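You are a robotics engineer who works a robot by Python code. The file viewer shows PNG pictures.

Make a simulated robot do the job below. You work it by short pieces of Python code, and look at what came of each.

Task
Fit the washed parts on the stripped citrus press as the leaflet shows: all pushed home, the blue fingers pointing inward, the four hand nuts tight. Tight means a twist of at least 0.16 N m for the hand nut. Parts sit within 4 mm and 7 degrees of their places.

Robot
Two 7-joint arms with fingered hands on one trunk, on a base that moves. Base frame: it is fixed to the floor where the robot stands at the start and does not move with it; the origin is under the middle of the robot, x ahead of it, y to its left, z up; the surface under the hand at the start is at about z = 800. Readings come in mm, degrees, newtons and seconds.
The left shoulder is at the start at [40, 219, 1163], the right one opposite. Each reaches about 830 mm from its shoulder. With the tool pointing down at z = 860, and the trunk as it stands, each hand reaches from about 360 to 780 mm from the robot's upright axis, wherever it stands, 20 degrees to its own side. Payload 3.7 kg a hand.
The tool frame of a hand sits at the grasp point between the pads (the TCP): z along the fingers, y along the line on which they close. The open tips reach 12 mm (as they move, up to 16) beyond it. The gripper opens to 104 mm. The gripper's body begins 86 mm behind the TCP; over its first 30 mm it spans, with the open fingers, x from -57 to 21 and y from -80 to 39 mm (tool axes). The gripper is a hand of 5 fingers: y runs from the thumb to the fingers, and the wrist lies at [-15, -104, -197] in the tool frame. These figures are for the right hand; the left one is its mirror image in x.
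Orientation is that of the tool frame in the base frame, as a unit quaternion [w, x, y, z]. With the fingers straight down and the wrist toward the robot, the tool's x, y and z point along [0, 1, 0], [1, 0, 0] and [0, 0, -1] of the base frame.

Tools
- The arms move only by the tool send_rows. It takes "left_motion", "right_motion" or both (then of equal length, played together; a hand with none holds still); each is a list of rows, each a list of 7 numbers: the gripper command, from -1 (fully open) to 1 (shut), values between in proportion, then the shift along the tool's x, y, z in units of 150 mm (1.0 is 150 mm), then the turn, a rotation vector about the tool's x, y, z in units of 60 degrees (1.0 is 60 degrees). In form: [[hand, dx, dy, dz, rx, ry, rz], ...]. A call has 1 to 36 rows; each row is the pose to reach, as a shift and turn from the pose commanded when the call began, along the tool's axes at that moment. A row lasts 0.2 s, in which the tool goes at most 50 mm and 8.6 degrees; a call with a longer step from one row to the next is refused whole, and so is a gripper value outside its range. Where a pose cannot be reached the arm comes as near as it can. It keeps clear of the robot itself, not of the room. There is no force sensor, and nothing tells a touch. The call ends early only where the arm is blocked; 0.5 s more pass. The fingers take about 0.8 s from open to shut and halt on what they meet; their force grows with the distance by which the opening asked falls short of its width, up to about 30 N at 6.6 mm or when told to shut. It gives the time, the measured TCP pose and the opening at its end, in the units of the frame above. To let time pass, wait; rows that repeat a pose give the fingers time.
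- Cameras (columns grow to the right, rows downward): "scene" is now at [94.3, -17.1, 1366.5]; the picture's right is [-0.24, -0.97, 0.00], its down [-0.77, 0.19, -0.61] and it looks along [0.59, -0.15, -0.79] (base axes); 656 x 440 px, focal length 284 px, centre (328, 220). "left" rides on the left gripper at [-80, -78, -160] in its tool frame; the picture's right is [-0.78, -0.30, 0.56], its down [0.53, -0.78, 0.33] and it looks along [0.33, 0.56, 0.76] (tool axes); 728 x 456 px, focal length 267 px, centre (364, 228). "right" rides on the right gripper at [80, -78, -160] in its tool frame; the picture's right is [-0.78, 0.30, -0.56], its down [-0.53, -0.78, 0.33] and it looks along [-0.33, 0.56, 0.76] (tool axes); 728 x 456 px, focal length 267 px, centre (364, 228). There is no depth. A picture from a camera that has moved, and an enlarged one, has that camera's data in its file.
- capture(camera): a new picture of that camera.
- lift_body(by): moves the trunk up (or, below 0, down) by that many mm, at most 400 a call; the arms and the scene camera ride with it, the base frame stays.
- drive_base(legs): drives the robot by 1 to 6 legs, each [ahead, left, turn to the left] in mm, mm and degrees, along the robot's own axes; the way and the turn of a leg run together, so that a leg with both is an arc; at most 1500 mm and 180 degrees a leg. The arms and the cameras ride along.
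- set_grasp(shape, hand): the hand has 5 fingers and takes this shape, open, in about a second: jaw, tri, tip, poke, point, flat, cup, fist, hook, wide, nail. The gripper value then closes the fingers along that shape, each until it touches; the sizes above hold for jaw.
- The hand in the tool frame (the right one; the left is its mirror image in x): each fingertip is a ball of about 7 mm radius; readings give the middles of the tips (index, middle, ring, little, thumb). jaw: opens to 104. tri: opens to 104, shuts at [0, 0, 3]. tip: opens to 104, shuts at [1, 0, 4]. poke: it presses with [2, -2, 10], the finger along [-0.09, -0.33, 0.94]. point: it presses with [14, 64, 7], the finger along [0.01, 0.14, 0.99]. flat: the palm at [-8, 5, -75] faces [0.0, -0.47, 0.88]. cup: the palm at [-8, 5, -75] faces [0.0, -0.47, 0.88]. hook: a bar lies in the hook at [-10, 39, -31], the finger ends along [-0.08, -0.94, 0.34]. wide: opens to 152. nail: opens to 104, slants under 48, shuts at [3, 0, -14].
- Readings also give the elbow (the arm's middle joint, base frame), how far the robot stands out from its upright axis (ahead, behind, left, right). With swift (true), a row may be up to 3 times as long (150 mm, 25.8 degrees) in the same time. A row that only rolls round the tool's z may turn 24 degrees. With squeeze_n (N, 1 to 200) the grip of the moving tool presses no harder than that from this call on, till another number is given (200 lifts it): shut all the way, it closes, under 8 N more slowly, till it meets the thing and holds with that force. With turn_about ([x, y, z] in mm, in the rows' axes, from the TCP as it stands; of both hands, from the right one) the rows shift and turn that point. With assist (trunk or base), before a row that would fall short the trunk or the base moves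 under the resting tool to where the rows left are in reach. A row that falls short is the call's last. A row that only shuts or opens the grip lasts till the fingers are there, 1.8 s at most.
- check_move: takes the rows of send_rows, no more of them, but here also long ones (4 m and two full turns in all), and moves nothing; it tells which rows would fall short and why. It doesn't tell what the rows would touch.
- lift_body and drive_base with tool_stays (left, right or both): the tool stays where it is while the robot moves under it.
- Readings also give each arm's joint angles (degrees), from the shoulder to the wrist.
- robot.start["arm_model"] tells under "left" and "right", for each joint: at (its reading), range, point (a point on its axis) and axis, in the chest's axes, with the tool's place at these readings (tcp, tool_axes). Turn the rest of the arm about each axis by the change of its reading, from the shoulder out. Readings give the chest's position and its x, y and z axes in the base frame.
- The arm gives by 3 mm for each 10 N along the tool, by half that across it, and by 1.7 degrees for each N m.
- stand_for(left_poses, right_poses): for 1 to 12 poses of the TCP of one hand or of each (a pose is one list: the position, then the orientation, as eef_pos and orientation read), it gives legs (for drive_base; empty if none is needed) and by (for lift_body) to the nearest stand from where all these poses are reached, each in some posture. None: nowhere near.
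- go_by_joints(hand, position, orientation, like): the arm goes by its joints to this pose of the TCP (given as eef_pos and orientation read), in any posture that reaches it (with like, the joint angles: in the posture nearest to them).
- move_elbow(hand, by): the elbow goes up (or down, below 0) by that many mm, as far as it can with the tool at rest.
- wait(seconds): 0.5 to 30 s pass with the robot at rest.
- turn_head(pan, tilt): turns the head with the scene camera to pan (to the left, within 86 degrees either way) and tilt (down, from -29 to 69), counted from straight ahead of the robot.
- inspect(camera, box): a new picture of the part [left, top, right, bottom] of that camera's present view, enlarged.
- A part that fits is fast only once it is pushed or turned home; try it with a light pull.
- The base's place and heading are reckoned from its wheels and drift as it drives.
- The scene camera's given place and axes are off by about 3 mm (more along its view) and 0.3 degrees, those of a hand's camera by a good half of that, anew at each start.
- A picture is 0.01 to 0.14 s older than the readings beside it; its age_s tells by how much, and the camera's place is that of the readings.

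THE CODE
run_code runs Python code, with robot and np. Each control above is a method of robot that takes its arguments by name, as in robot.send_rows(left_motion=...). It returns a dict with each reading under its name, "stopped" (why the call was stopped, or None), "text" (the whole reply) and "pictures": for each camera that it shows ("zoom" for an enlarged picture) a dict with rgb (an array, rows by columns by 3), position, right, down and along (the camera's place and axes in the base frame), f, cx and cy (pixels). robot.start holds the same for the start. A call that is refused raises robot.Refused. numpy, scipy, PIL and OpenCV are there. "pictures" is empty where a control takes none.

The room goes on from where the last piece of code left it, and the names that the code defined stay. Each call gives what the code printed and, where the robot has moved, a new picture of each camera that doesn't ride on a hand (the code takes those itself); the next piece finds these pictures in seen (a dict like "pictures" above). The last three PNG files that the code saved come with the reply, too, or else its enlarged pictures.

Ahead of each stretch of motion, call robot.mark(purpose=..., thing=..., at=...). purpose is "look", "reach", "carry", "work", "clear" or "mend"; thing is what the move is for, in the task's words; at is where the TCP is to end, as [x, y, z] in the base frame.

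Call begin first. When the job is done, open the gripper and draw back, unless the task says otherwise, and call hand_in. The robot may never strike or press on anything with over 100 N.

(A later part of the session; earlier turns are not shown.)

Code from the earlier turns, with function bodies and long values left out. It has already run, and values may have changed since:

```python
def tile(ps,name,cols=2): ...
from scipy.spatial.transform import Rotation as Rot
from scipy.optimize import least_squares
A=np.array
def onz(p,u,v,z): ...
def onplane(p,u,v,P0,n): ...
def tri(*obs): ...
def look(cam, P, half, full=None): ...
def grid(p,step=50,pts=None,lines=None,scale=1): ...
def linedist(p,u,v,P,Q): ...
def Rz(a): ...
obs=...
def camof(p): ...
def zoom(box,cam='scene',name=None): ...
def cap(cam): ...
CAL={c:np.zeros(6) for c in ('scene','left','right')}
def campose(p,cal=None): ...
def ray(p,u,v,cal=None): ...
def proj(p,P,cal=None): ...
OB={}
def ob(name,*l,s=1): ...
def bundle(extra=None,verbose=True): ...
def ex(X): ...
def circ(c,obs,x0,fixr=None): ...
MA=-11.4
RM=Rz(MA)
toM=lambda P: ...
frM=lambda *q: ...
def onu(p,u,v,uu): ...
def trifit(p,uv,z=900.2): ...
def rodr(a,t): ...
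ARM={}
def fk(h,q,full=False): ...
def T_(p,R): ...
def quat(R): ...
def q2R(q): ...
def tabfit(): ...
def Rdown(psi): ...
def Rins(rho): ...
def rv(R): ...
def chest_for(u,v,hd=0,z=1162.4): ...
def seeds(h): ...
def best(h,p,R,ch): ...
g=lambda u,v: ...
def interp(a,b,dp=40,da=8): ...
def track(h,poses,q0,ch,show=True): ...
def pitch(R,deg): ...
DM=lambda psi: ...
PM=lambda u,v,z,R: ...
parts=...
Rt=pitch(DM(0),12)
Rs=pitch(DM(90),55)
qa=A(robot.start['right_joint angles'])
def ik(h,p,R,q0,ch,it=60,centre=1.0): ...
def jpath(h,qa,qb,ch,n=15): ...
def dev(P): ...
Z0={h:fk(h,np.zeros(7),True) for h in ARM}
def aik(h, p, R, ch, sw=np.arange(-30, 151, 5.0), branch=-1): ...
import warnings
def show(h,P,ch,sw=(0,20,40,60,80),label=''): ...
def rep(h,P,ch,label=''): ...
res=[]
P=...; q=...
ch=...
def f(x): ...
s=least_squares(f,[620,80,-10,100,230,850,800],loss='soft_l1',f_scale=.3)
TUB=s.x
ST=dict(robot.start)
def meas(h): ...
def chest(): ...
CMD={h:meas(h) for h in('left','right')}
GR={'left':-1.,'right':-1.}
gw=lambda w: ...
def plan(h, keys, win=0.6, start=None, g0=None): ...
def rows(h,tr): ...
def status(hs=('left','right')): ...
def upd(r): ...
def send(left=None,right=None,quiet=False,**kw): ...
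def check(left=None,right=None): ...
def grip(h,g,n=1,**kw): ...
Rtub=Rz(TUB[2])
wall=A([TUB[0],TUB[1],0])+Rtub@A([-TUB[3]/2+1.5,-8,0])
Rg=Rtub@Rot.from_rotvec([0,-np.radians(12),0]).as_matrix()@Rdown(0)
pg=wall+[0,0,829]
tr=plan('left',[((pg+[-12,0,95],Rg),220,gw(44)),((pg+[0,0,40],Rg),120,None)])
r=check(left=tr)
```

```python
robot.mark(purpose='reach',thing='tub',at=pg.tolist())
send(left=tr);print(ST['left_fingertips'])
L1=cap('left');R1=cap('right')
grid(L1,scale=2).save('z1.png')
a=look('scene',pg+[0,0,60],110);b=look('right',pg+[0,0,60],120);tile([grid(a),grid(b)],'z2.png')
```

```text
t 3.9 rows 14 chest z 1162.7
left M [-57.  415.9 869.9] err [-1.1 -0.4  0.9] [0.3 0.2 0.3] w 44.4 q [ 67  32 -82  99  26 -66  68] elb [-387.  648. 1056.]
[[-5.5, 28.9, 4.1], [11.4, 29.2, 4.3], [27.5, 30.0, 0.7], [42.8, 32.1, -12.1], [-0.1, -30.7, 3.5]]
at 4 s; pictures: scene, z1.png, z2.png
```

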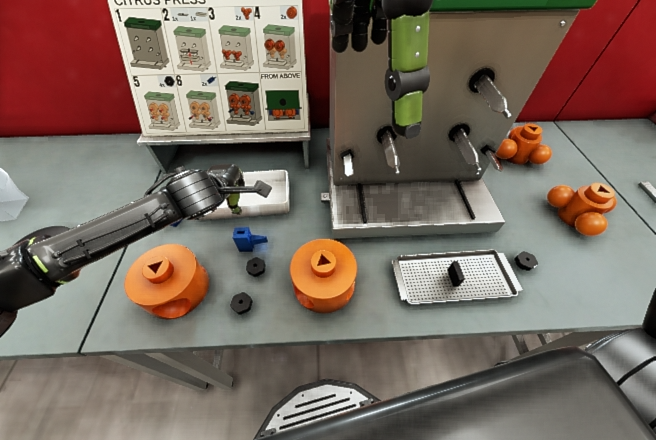

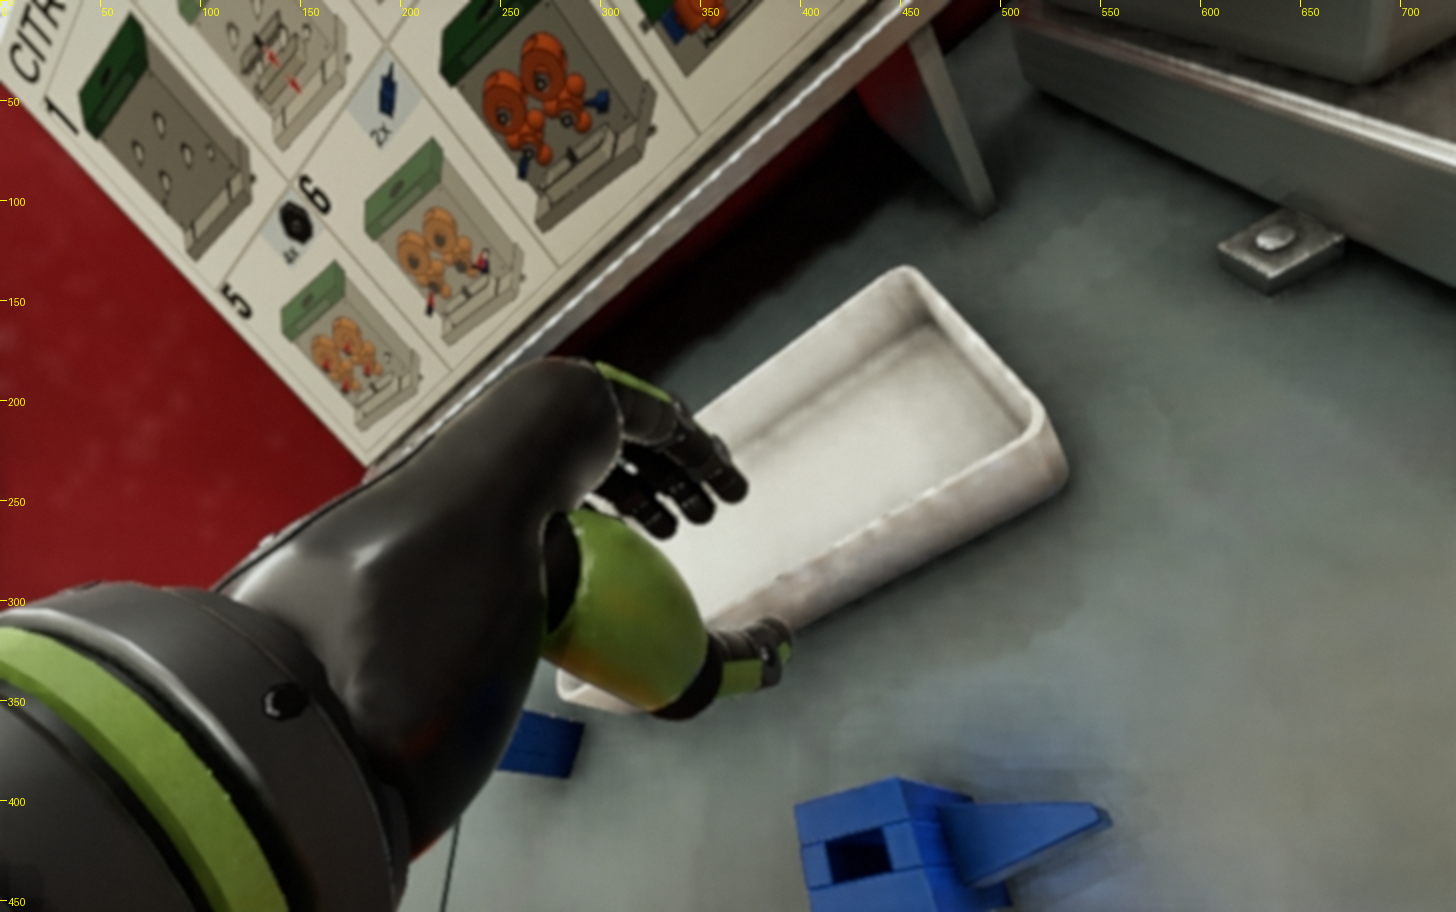

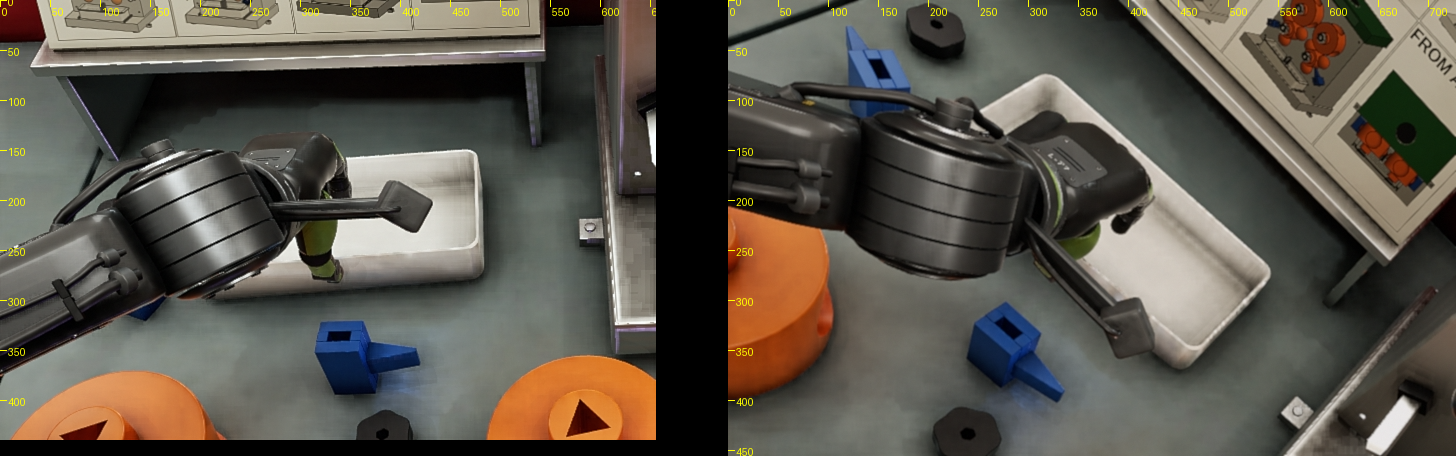

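```python
L1a=zoom([560,0,728,160],'left');L1b=zoom([380,365,570,456],'left')
grid(L1a,scale=2).save('z1.png');grid(L1b,scale=2).save('z2.png')
send(left=plan('left',[((pg,Rg),90,gw(36))],win=.4))
grip('left',1.0);print(ST['left_fingertips'])
robot.mark(purpose='carry',thing='tub',at=frM(-122,-8,876).tolist())
send(left=plan('left',[((pg+[0,0,25],Rg),60,None),((pg+[-10,0,75],Rg),100,None)],win=.4));print(ST['left_fingertips'])
L2=cap('left');a=look('scene',pg+[40,0,60],80);tile([grid(L2),grid(a)],'z3.png')
```

```text
t 5.2 rows 5 chest z 1162.7
left M [-57.5 415.3 830.2] err [-1.6 -1.   1.2] [0.3 0.2 0.3] w 36.4 q [ 62  31 -82  96  21 -62  69] elb [-391.  643. 1035.]
t 7.1 rows 1 chest z 1162.7
left M [-57.6 415.2 830.1] err [-1.7 -1.1  1.1] [0.4 0.2 0.1] w 0.0 q [ 62  31 -82  96  21 -62  69] elb [-393.  642. 1037.]
[[-5.7, 4.2, 3.8], [11.6, 5.1, 2.7], [27.8, 4.6, -0.7], [42.4, 8.4, -10.5], [-1.5, -8.5, 2.5]]
t 9.0 rows 7 chest z 1163.0
left M [-65.8 414.1 905. ] err [-0.1 -0.3  1. ] [0.2 0.1 0.1] w 0.0 q [ 69  33 -79 104  28 -70  67] elb [-388.  654. 1069.]
[[-6.1, 3.9, 5.1], [10.4, 3.9, 3.0], [26.9, 3.1, 0.7], [42.2, 6.5, -11.9], [-1.0, -6.7, 2.0]]
at 9 s; pictures: scene, z1.png, z2.png, z3.png
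```

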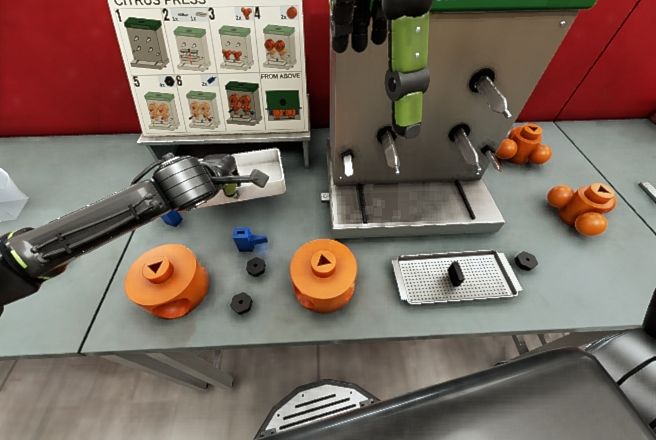

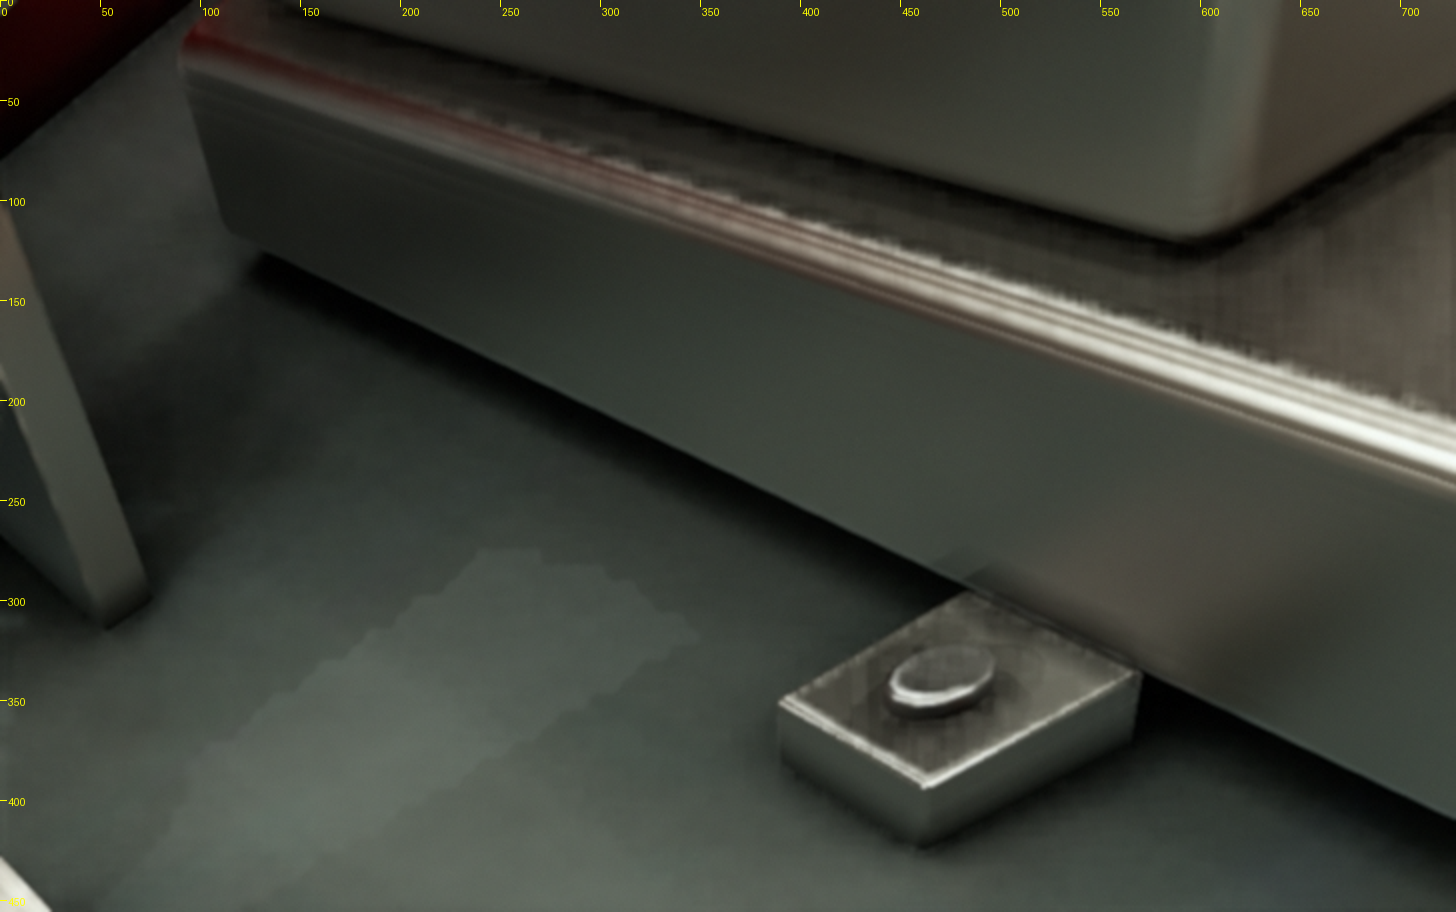

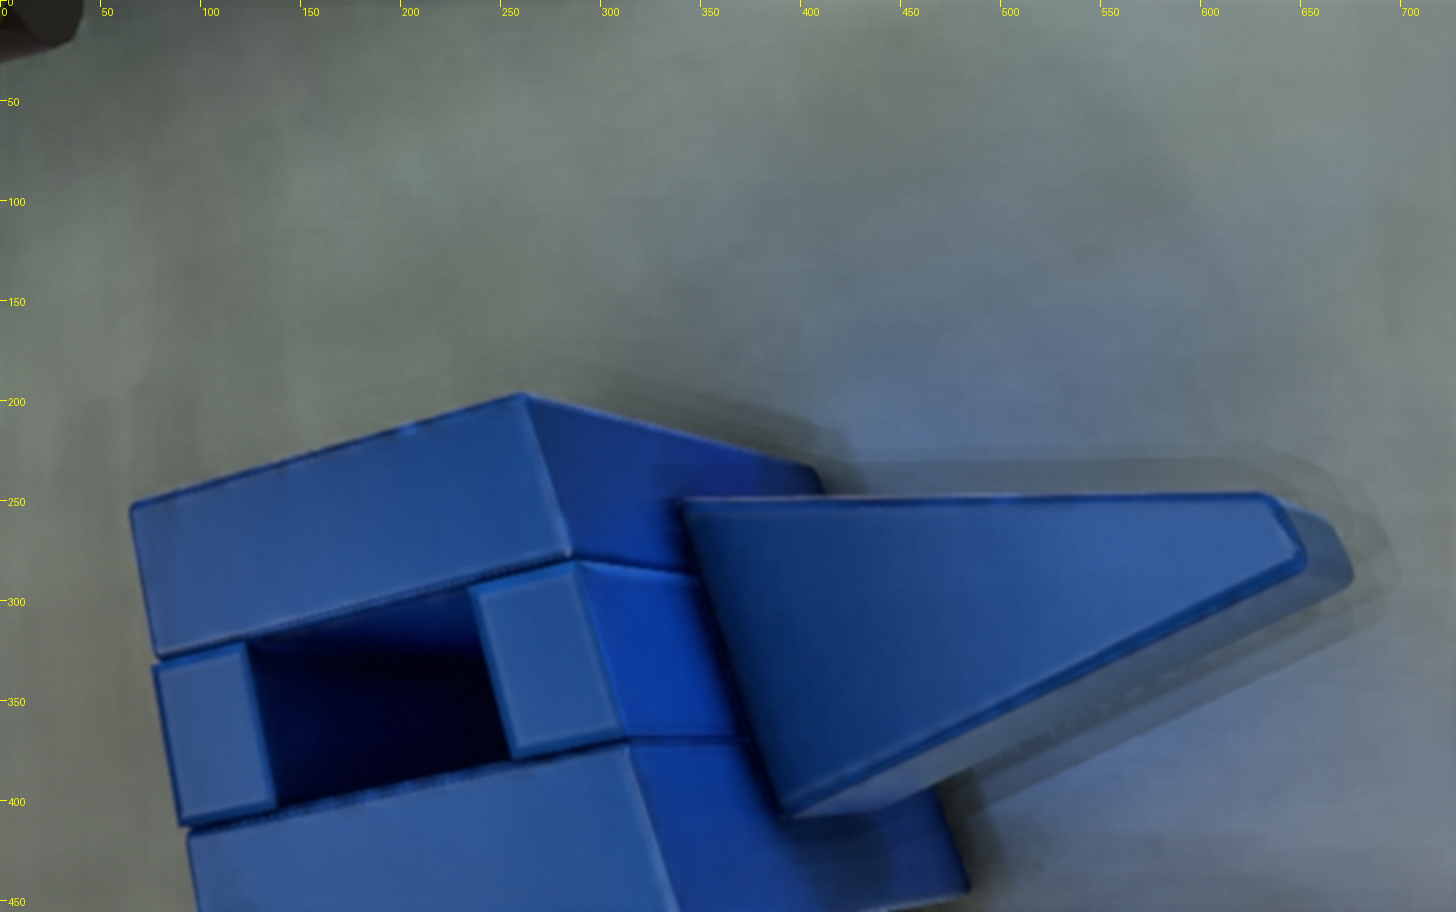

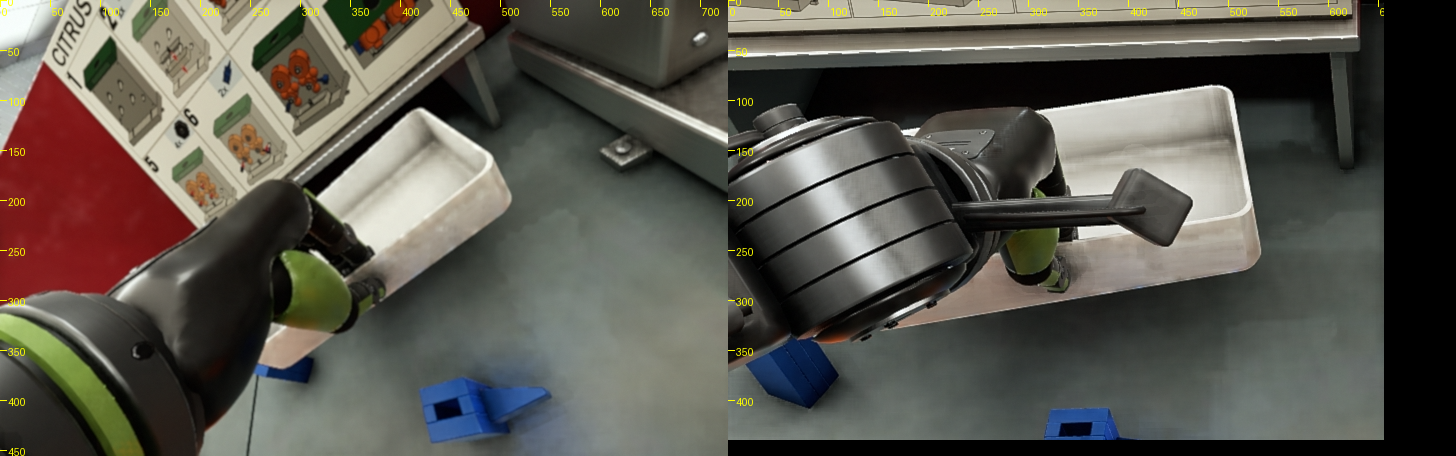

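```python
ob('bolt',(L1a,943,673),s=2);ob('bk1',(L1a,781,699),s=2);ob('bk2',(L1a,925,790),s=2)
ob('b1fl',(L1b,128,505),s=2);ob('b1fr',(L1b,524,390),s=2)
X=bundle(ex,verbose=False);print(CAL)
for n in('bolt','bk1','bk2','b1fl','b1fr'): print(n,tri(*OB[n]))
tS=a;tL=zoom([240,90,540,380],'left');tR=look('right',pg+[40,0,90],95)
grid(tS,scale=2).save('z1.png');grid(tL,scale=2).save('z2.png');grid(tR,scale=2).save('z3.png')
```

```text
{'scene': array([-0.2,  0.3, -2.5, -0.1, -0.1,  0.3]), 'left': array([ 0.8,  0.1,  1.1, -0.1, -0.3,  0.1]), 'right': array([ 0.1, -1.2, -0.1,  0.1, -0.1, -0. ])}
bolt (array([ 587.4, -131.8,  813.2]), [0.3, 0.3, 0.2, 0.2])
bk1 (array([ 601. , -125. ,  810.3]), [0.1, 0.3, 0.1, 0.2])
bk2 (array([ 578. , -120.1,  809.8]), [0.1, 0.5, 0.4, 0.1])
b1fl (array([503.2,  94.6, 858.5]), [0.0, 0.2, 0.1, 0.2])
b1fr (array([496.8,  63.8, 858.5]), [0.2, 0.3, 0.4, 0.2])
at 9 s; pictures: z1.png, z2.png, z3.png
```

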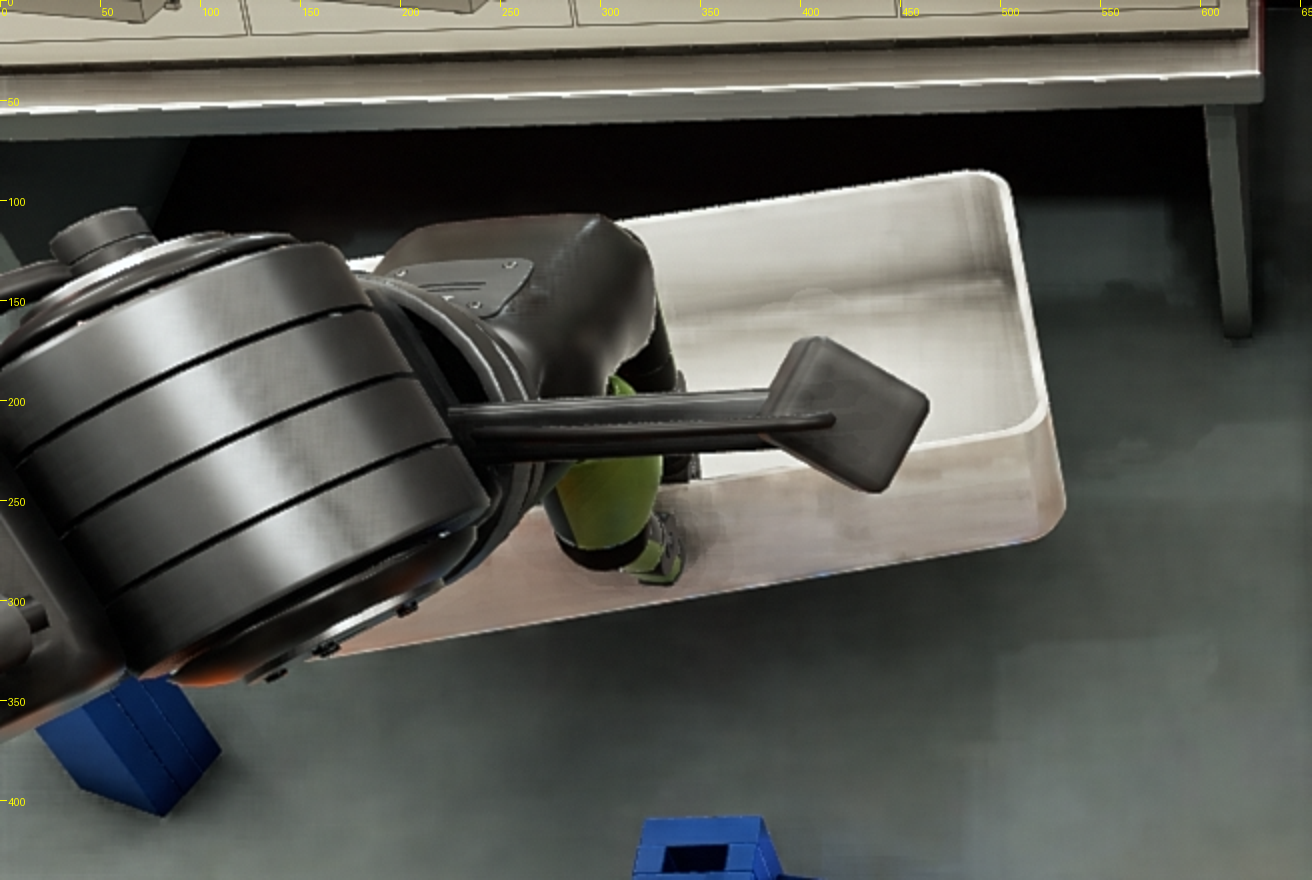

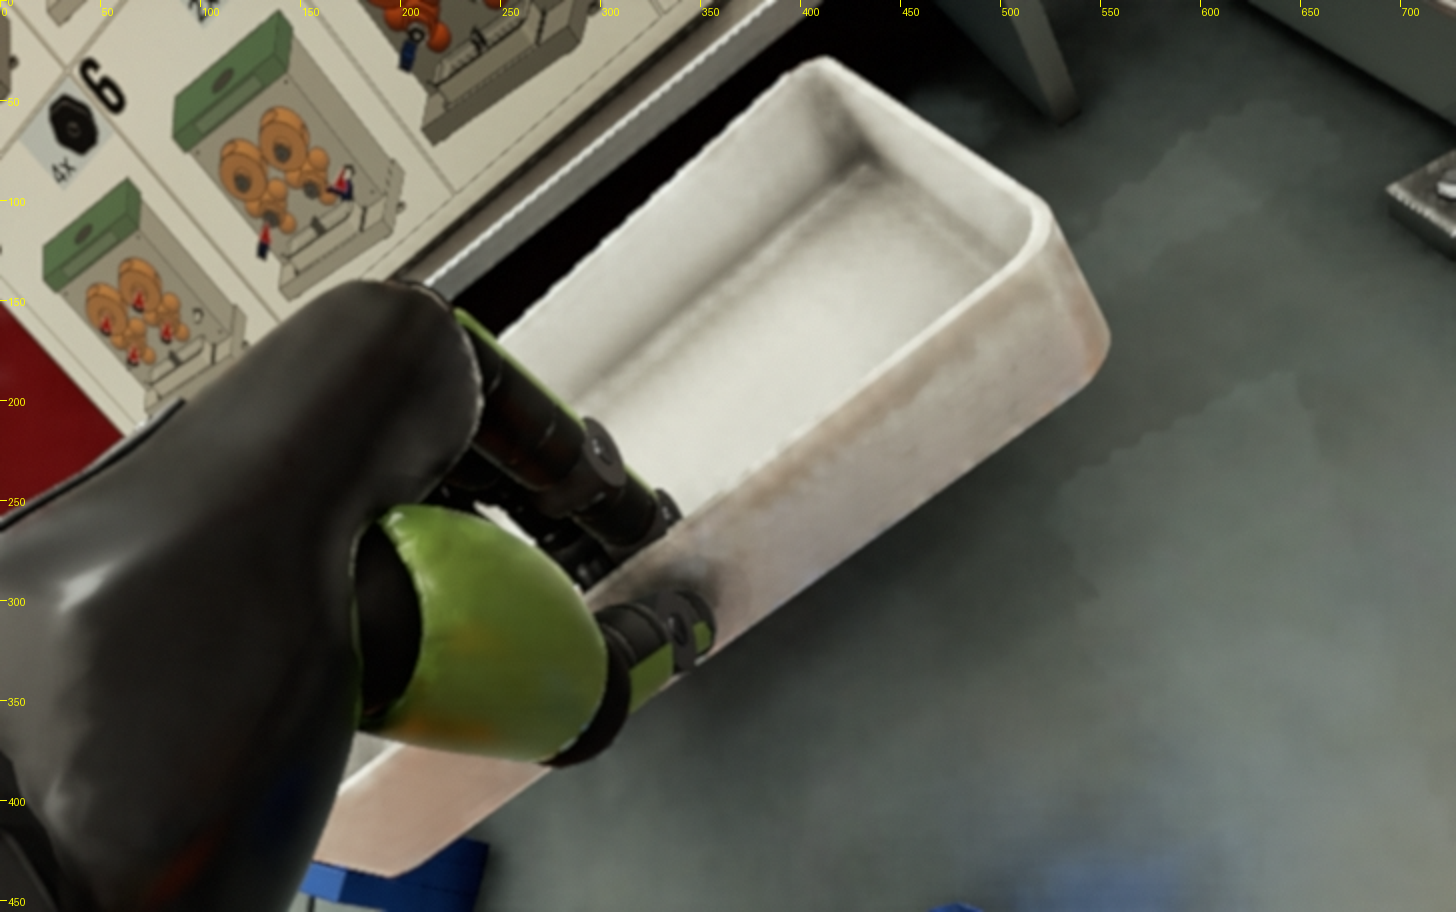

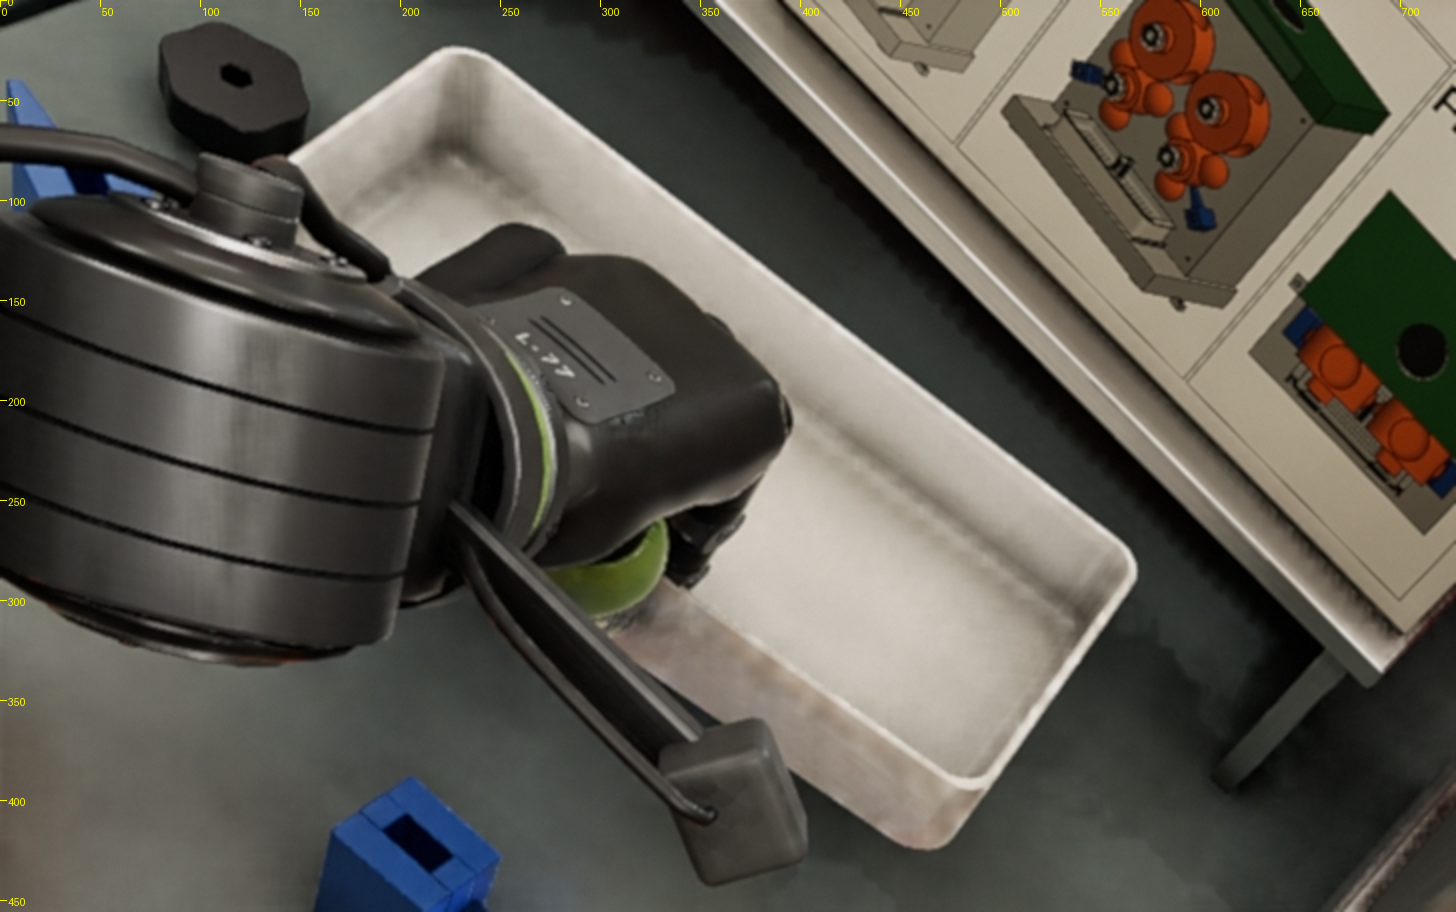

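```python
s=least_squares(f,[620,80,-10,100,230,850,800],loss='soft_l1',f_scale=.3);print(s.x);TUB=s.x
print('table',np.mean([X[k][2] for k in('b1nlb','b1nrb','b2bb','b2cb','b2db')]))
def fitpose(items,p0,R0_,s=2,free=(0,1,2,3,4,5),verbose=True):
    # items: (kind,model,pic,u,v); kind 'p' point, 'l' line (P,Q), 'c' circle (centre z, radius) about model z
    def pose(x):
        y=np.zeros(6);y[list(free)]=x
        return p0+R0_@y[:3],R0_@Rot.from_rotvec(np.radians(y[3:])).as_matrix()
    def F(x):
        p,R=pose(x);r=[]
        for k,m,pic,u,v in items:
            o,d=ray(pic,u/s,v/s)
            if k=='l': r.append(linedist(pic,u/s,v/s,p+R@A(m[0]),p+R@A(m[1])))
            elif k=='p':
                e=p+R@A(m)-o;e=e-(e@d)*d;_,Rc=campose(pic);r+=list(e@Rc[:,:2])
            elif k=='c':
                ol=(o-p)@R;dl=d@R;q=ol+dl*(m[0]-ol[2])/dl[2];n=q[:2]/np.linalg.norm(q[:2])
                t=A([-n[1],n[0],0]);w=np.cross(dl,t);w/=np.linalg.norm(w)
                r.append((np.linalg.norm(q[:2])-m[1])*abs(w[:2]@n))
            elif k=='s':
                e=p+R@A(m[0])-o;r.append(np.linalg.norm(np.cross(e,d))-m[1])
        return A(r)
    o=least_squares(F,np.zeros(len(free)),loss='soft_l1',f_scale=.4)
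    if verbose: print('res',o.fun)
    return pose(o.x)
def rel(a,b): return ((b[0]-a[0])@a[1],a[1].T@b[1])
def mul(a,b): return (a[0]+a[1]@b[0],a[1]@b[1])
def inv(a): return (-a[1].T@a[0],a[1].T)
w,l,zt,zb=TUB[3]/2,TUB[4]/2,TUB[5]-799.7,TUB[6]-799.7
TE={'far':([w,0,zt],[w,1,zt]),'near':([-w,0,zt],[-w,1,zt]),'left':([0,l,zt],[1,l,zt]),'right':([0,-l,zt],[1,-l,zt]),'nb':([-w,0,zb],[-w,1,zb])}
it=[('l',TE[k],p,u,v) for k,p,u,v in [('far',tS,360,258),('far',tS,640,216),('far',tS,950,171),('right',tS,1015,205),('right',tS,1045,380),('near',tS,950,446),('nb',tS,350,654),('nb',tS,1020,544),
 ('far',tL,510,325),('far',tL,780,76),('right',tL,860,77),('right',tL,1010,179),('near',tL,1000,281),('near',tL,360,783),('nb',tL,1060,404),('nb',tL,440,847),
 ('far',tR,520,76),('far',tR,1100,524),('left',tR,320,137),('left',tR,420,62),('right',tR,1120,604),('right',tR,1010,758),('near',tR,920,766),('nb',tR,870,826),('nb',tR,640,665)]]
Pt=fitpose(it,pg+[50,8,50],Rtub)
print(toM(Pt[0]),np.degrees(rv(RM.T@Pt[1])))
Htub=rel(meas('left'),Pt);print(Htub)
```

```text
[637.9  77.9  -8.4 120.6 240.4 842.  802.9]
table 799.3478404619576
res [ 0.2 -0.   0.2 -0.1  0.7 -0.3  0.7  1.4  0.1  0.7 -0.6 -0.3  0.1  0.2  1.4  0.2 -2.1 -1.2  0.1  0.4 -0.3  0.3 -1.1 -0.2 -1.2]
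[-11.9 432.7 875.2] [-0.4  1.1  9.9]
(array([15.6, 47.6, 40.5]), array([[ 0.1,  1. ,  0. ],
       [ 1. , -0.1,  0.2],
       [ 0.2, -0. , -1. ]]))
at 9 s; pictures: none, as the robot has not moved
```

```python
def base(): x,y,h=ST['robot x, y, heading'];return A([x,y,0.]),Rz(h),h
def leg_to(u,v,hd):
    p,R,h=base();d=(frM(u,v,0)-p)@R;th=MA+hd-h;t=np.radians(th)
    V=np.eye(2) if abs(t)<1e-6 else A([[np.sin(t),-(1-np.cos(t))],[1-np.cos(t),np.sin(t)]])/t
    return [*np.linalg.solve(V,d[:2]).tolist(),float(th)]
def ride(fn,**kw):
    old={h:rel(meas(h),CMD[h]) for h in CMD}
    r=upd(fn(**kw))
    for h in CMD: CMD[h]=meas(h)
    print(r['stopped'],'t',r['time'],'base',toM(base()[0]),base()[2]-MA,'chest z',ST['chest position'][2]);status();return r
Rc_=Htub[1].T
goal=(A([422,130,945.]),Rz(-3)@Rc_)
tr=plan('left',[((CMD['left'][0]+[-30,5,38],CMD['left'][1]),150,None),(goal,170,None)])
check(left=tr);send(left=tr)
leg=leg_to(-680,30,0);print(leg)
r=ride(robot.drive_base,legs=[leg])
```

```text
9 rows: every row is in reach
left fingertips at the last pose, as now bent (base frame): [[426.0, 123.0, 942.0], [428.0, 140.0, 944.0], [429.0, 156.0, 947.0], [431.0, 170.0, 960.0], [415.0, 130.0, 943.0]]
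t 11.3 rows 9 chest z 1162.9
left M [-218.7  437.8  946.4] err [-0.6 -0.2  1.4] [0.  0.1 0.2] w 0.0 q [ 68  52 -78 140  28 -84  75] elb [-463.  720. 1086.]
[-89.50736553887705, -188.3911068980815, -11.3]
None t 13.6 base [-675.7   29.     0. ] 0.20000000000000107 chest z 1162.0
left M [-257.   164.   946.2] err [0. 0. 0.] [0. 0. 0.] w 0.0 q [ 68  52 -78 140  28 -84  75] elb [-443.  490. 1084.]
right M [-395.8  -62.4 1277.2] err [0. 0. 0.] [0. 0. 0.] w 103.4 q [149  37 -81 116 -64 101 -96] elb [-500. -360. 1394.]
at 14 s; pictures: scene
```

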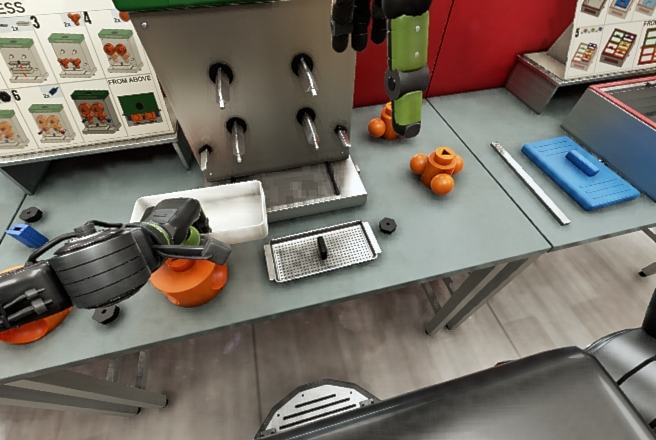

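```python
STAND=1
def zoom(box,cam='scene',name=None):
    p=dict(robot.inspect(camera=cam,box=[int(b) for b in box])['pictures']['zoom']);p['cam']=cam;p['st']=STAND;p['base']=base()[0]
    return p
def cap(cam):
    p=dict(robot.capture(camera=cam)['pictures'][cam]);p['cam']=cam;p['st']=STAND;p['base']=base()[0];return p
S1=cap('scene');R1=cap('right');L2=cap('left')
s1a=zoom([185,55,360,172]);s1b=zoom([245,150,405,290])
grid(s1a,scale=2).save('z1.png');grid(s1b,scale=2).save('z2.png');tile([grid(L2),grid(R1)],'z3.png')
```

```text
at 14 s; pictures: z1.png, z2.png, z3.png
```

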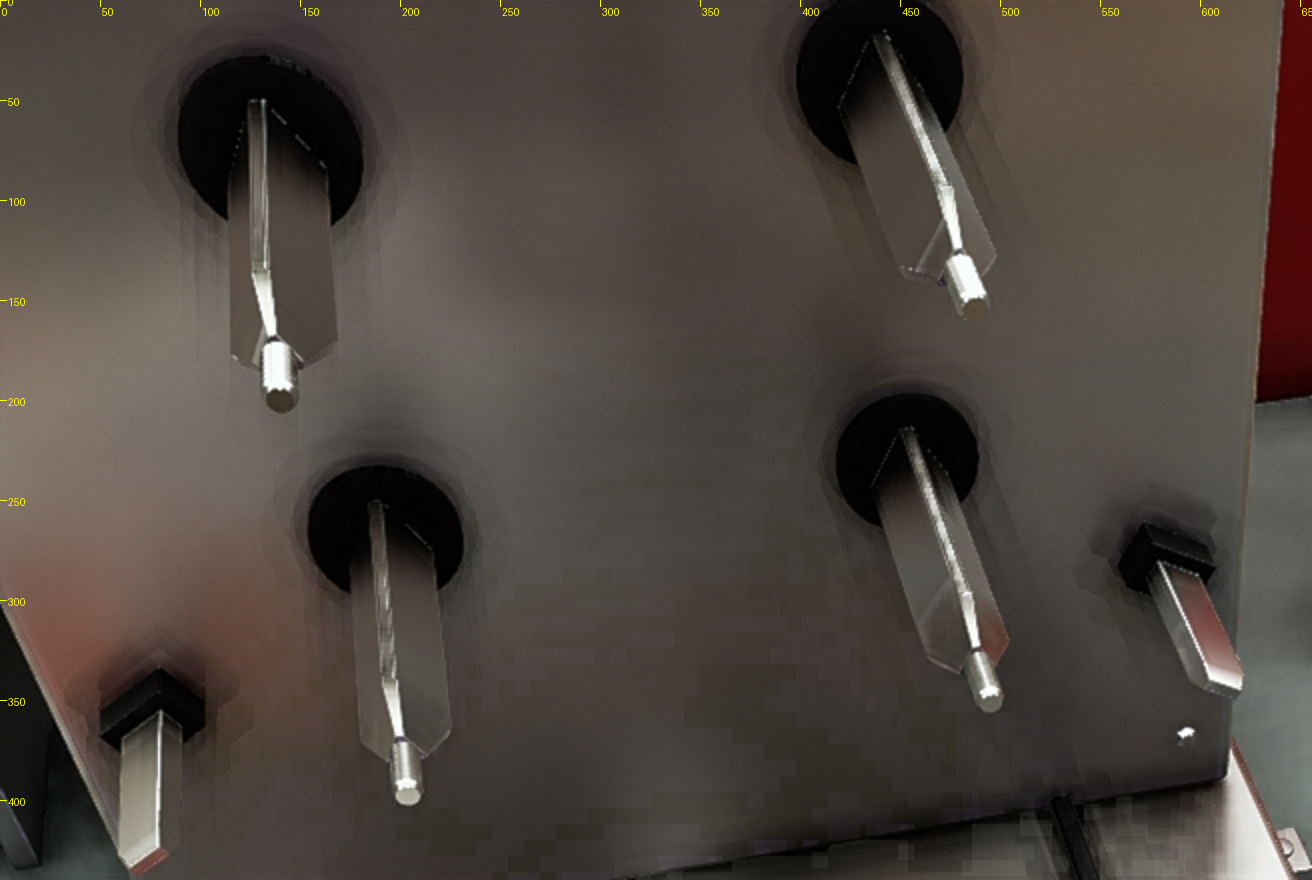

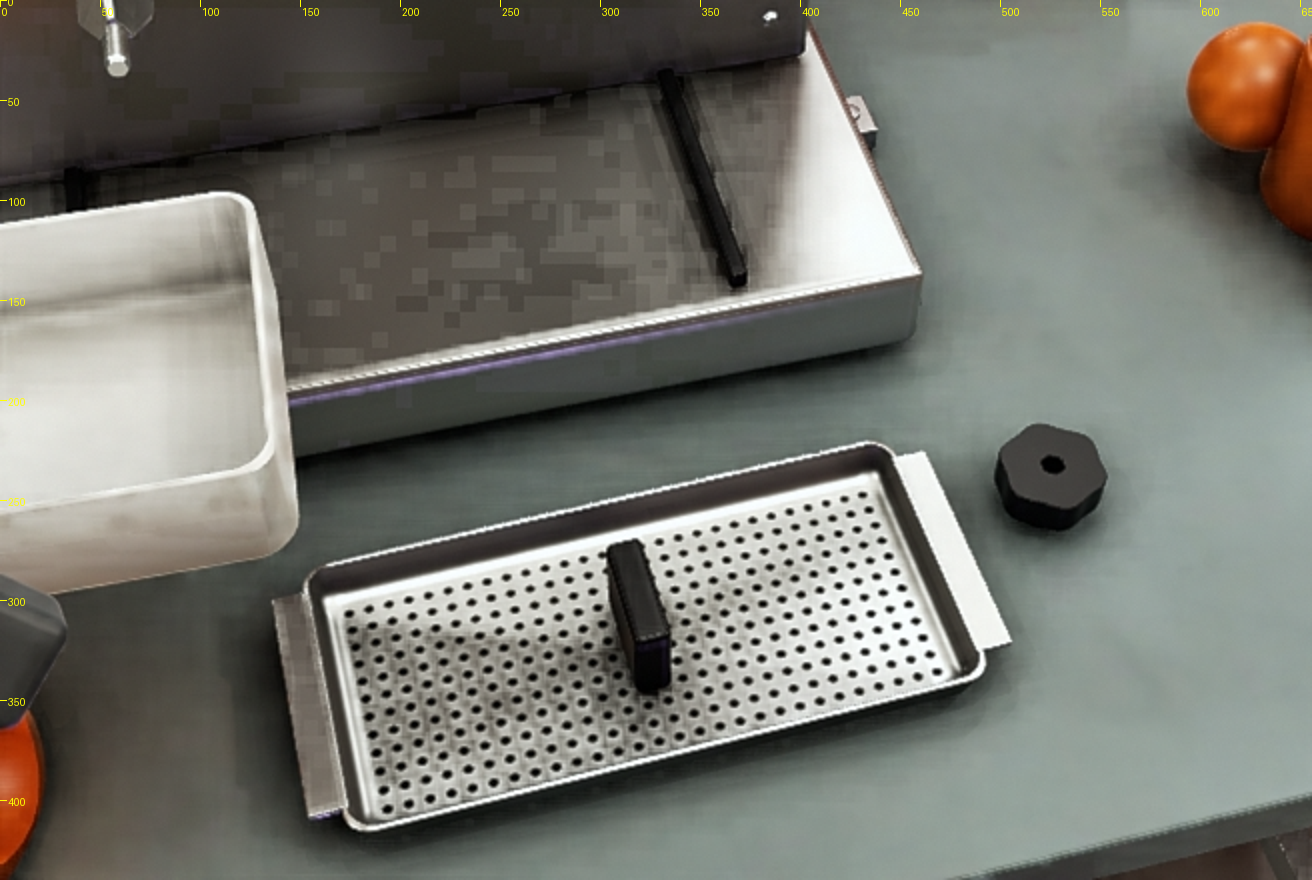

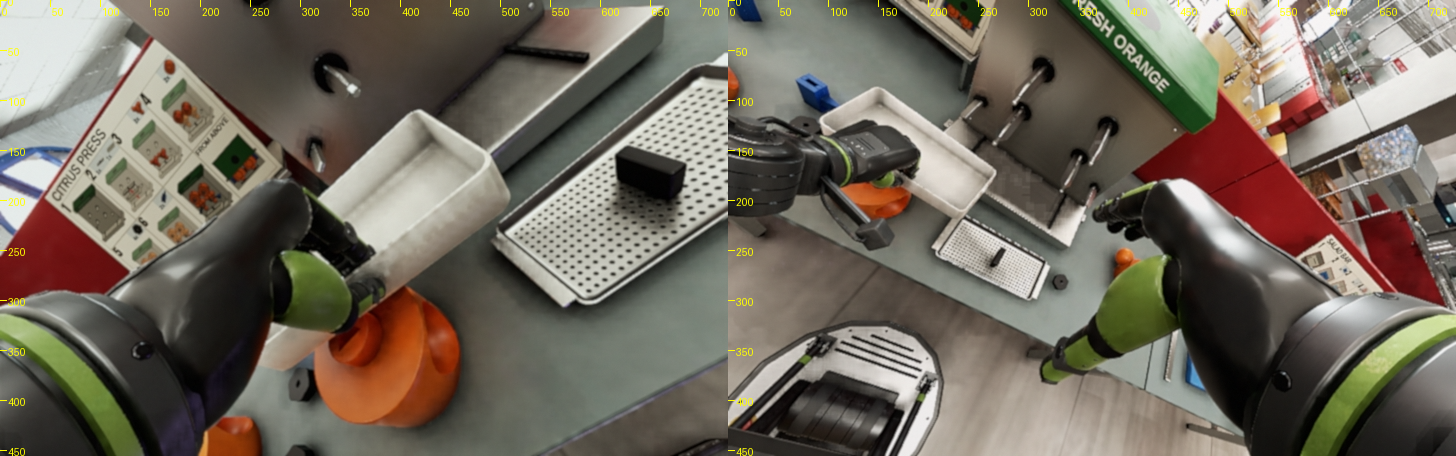

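```python
l2a=zoom([290,45,390,108],'left');l2b=zoom([280,125,360,175],'left');l2c=zoom([480,0,728,155],'left');l2d=zoom([470,170,680,320],'left')
r1a=zoom([215,50,425,200],'right');r1b=zoom([195,180,385,310],'right')
tile([grid(l2a),grid(l2b),grid(l2c),grid(l2d)],'z1.png');grid(r1a,scale=2).save('z2.png');grid(r1b,scale=2).save('z3.png')
```

```text
at 14 s; pictures: z1.png, z2.png, z3.png
```

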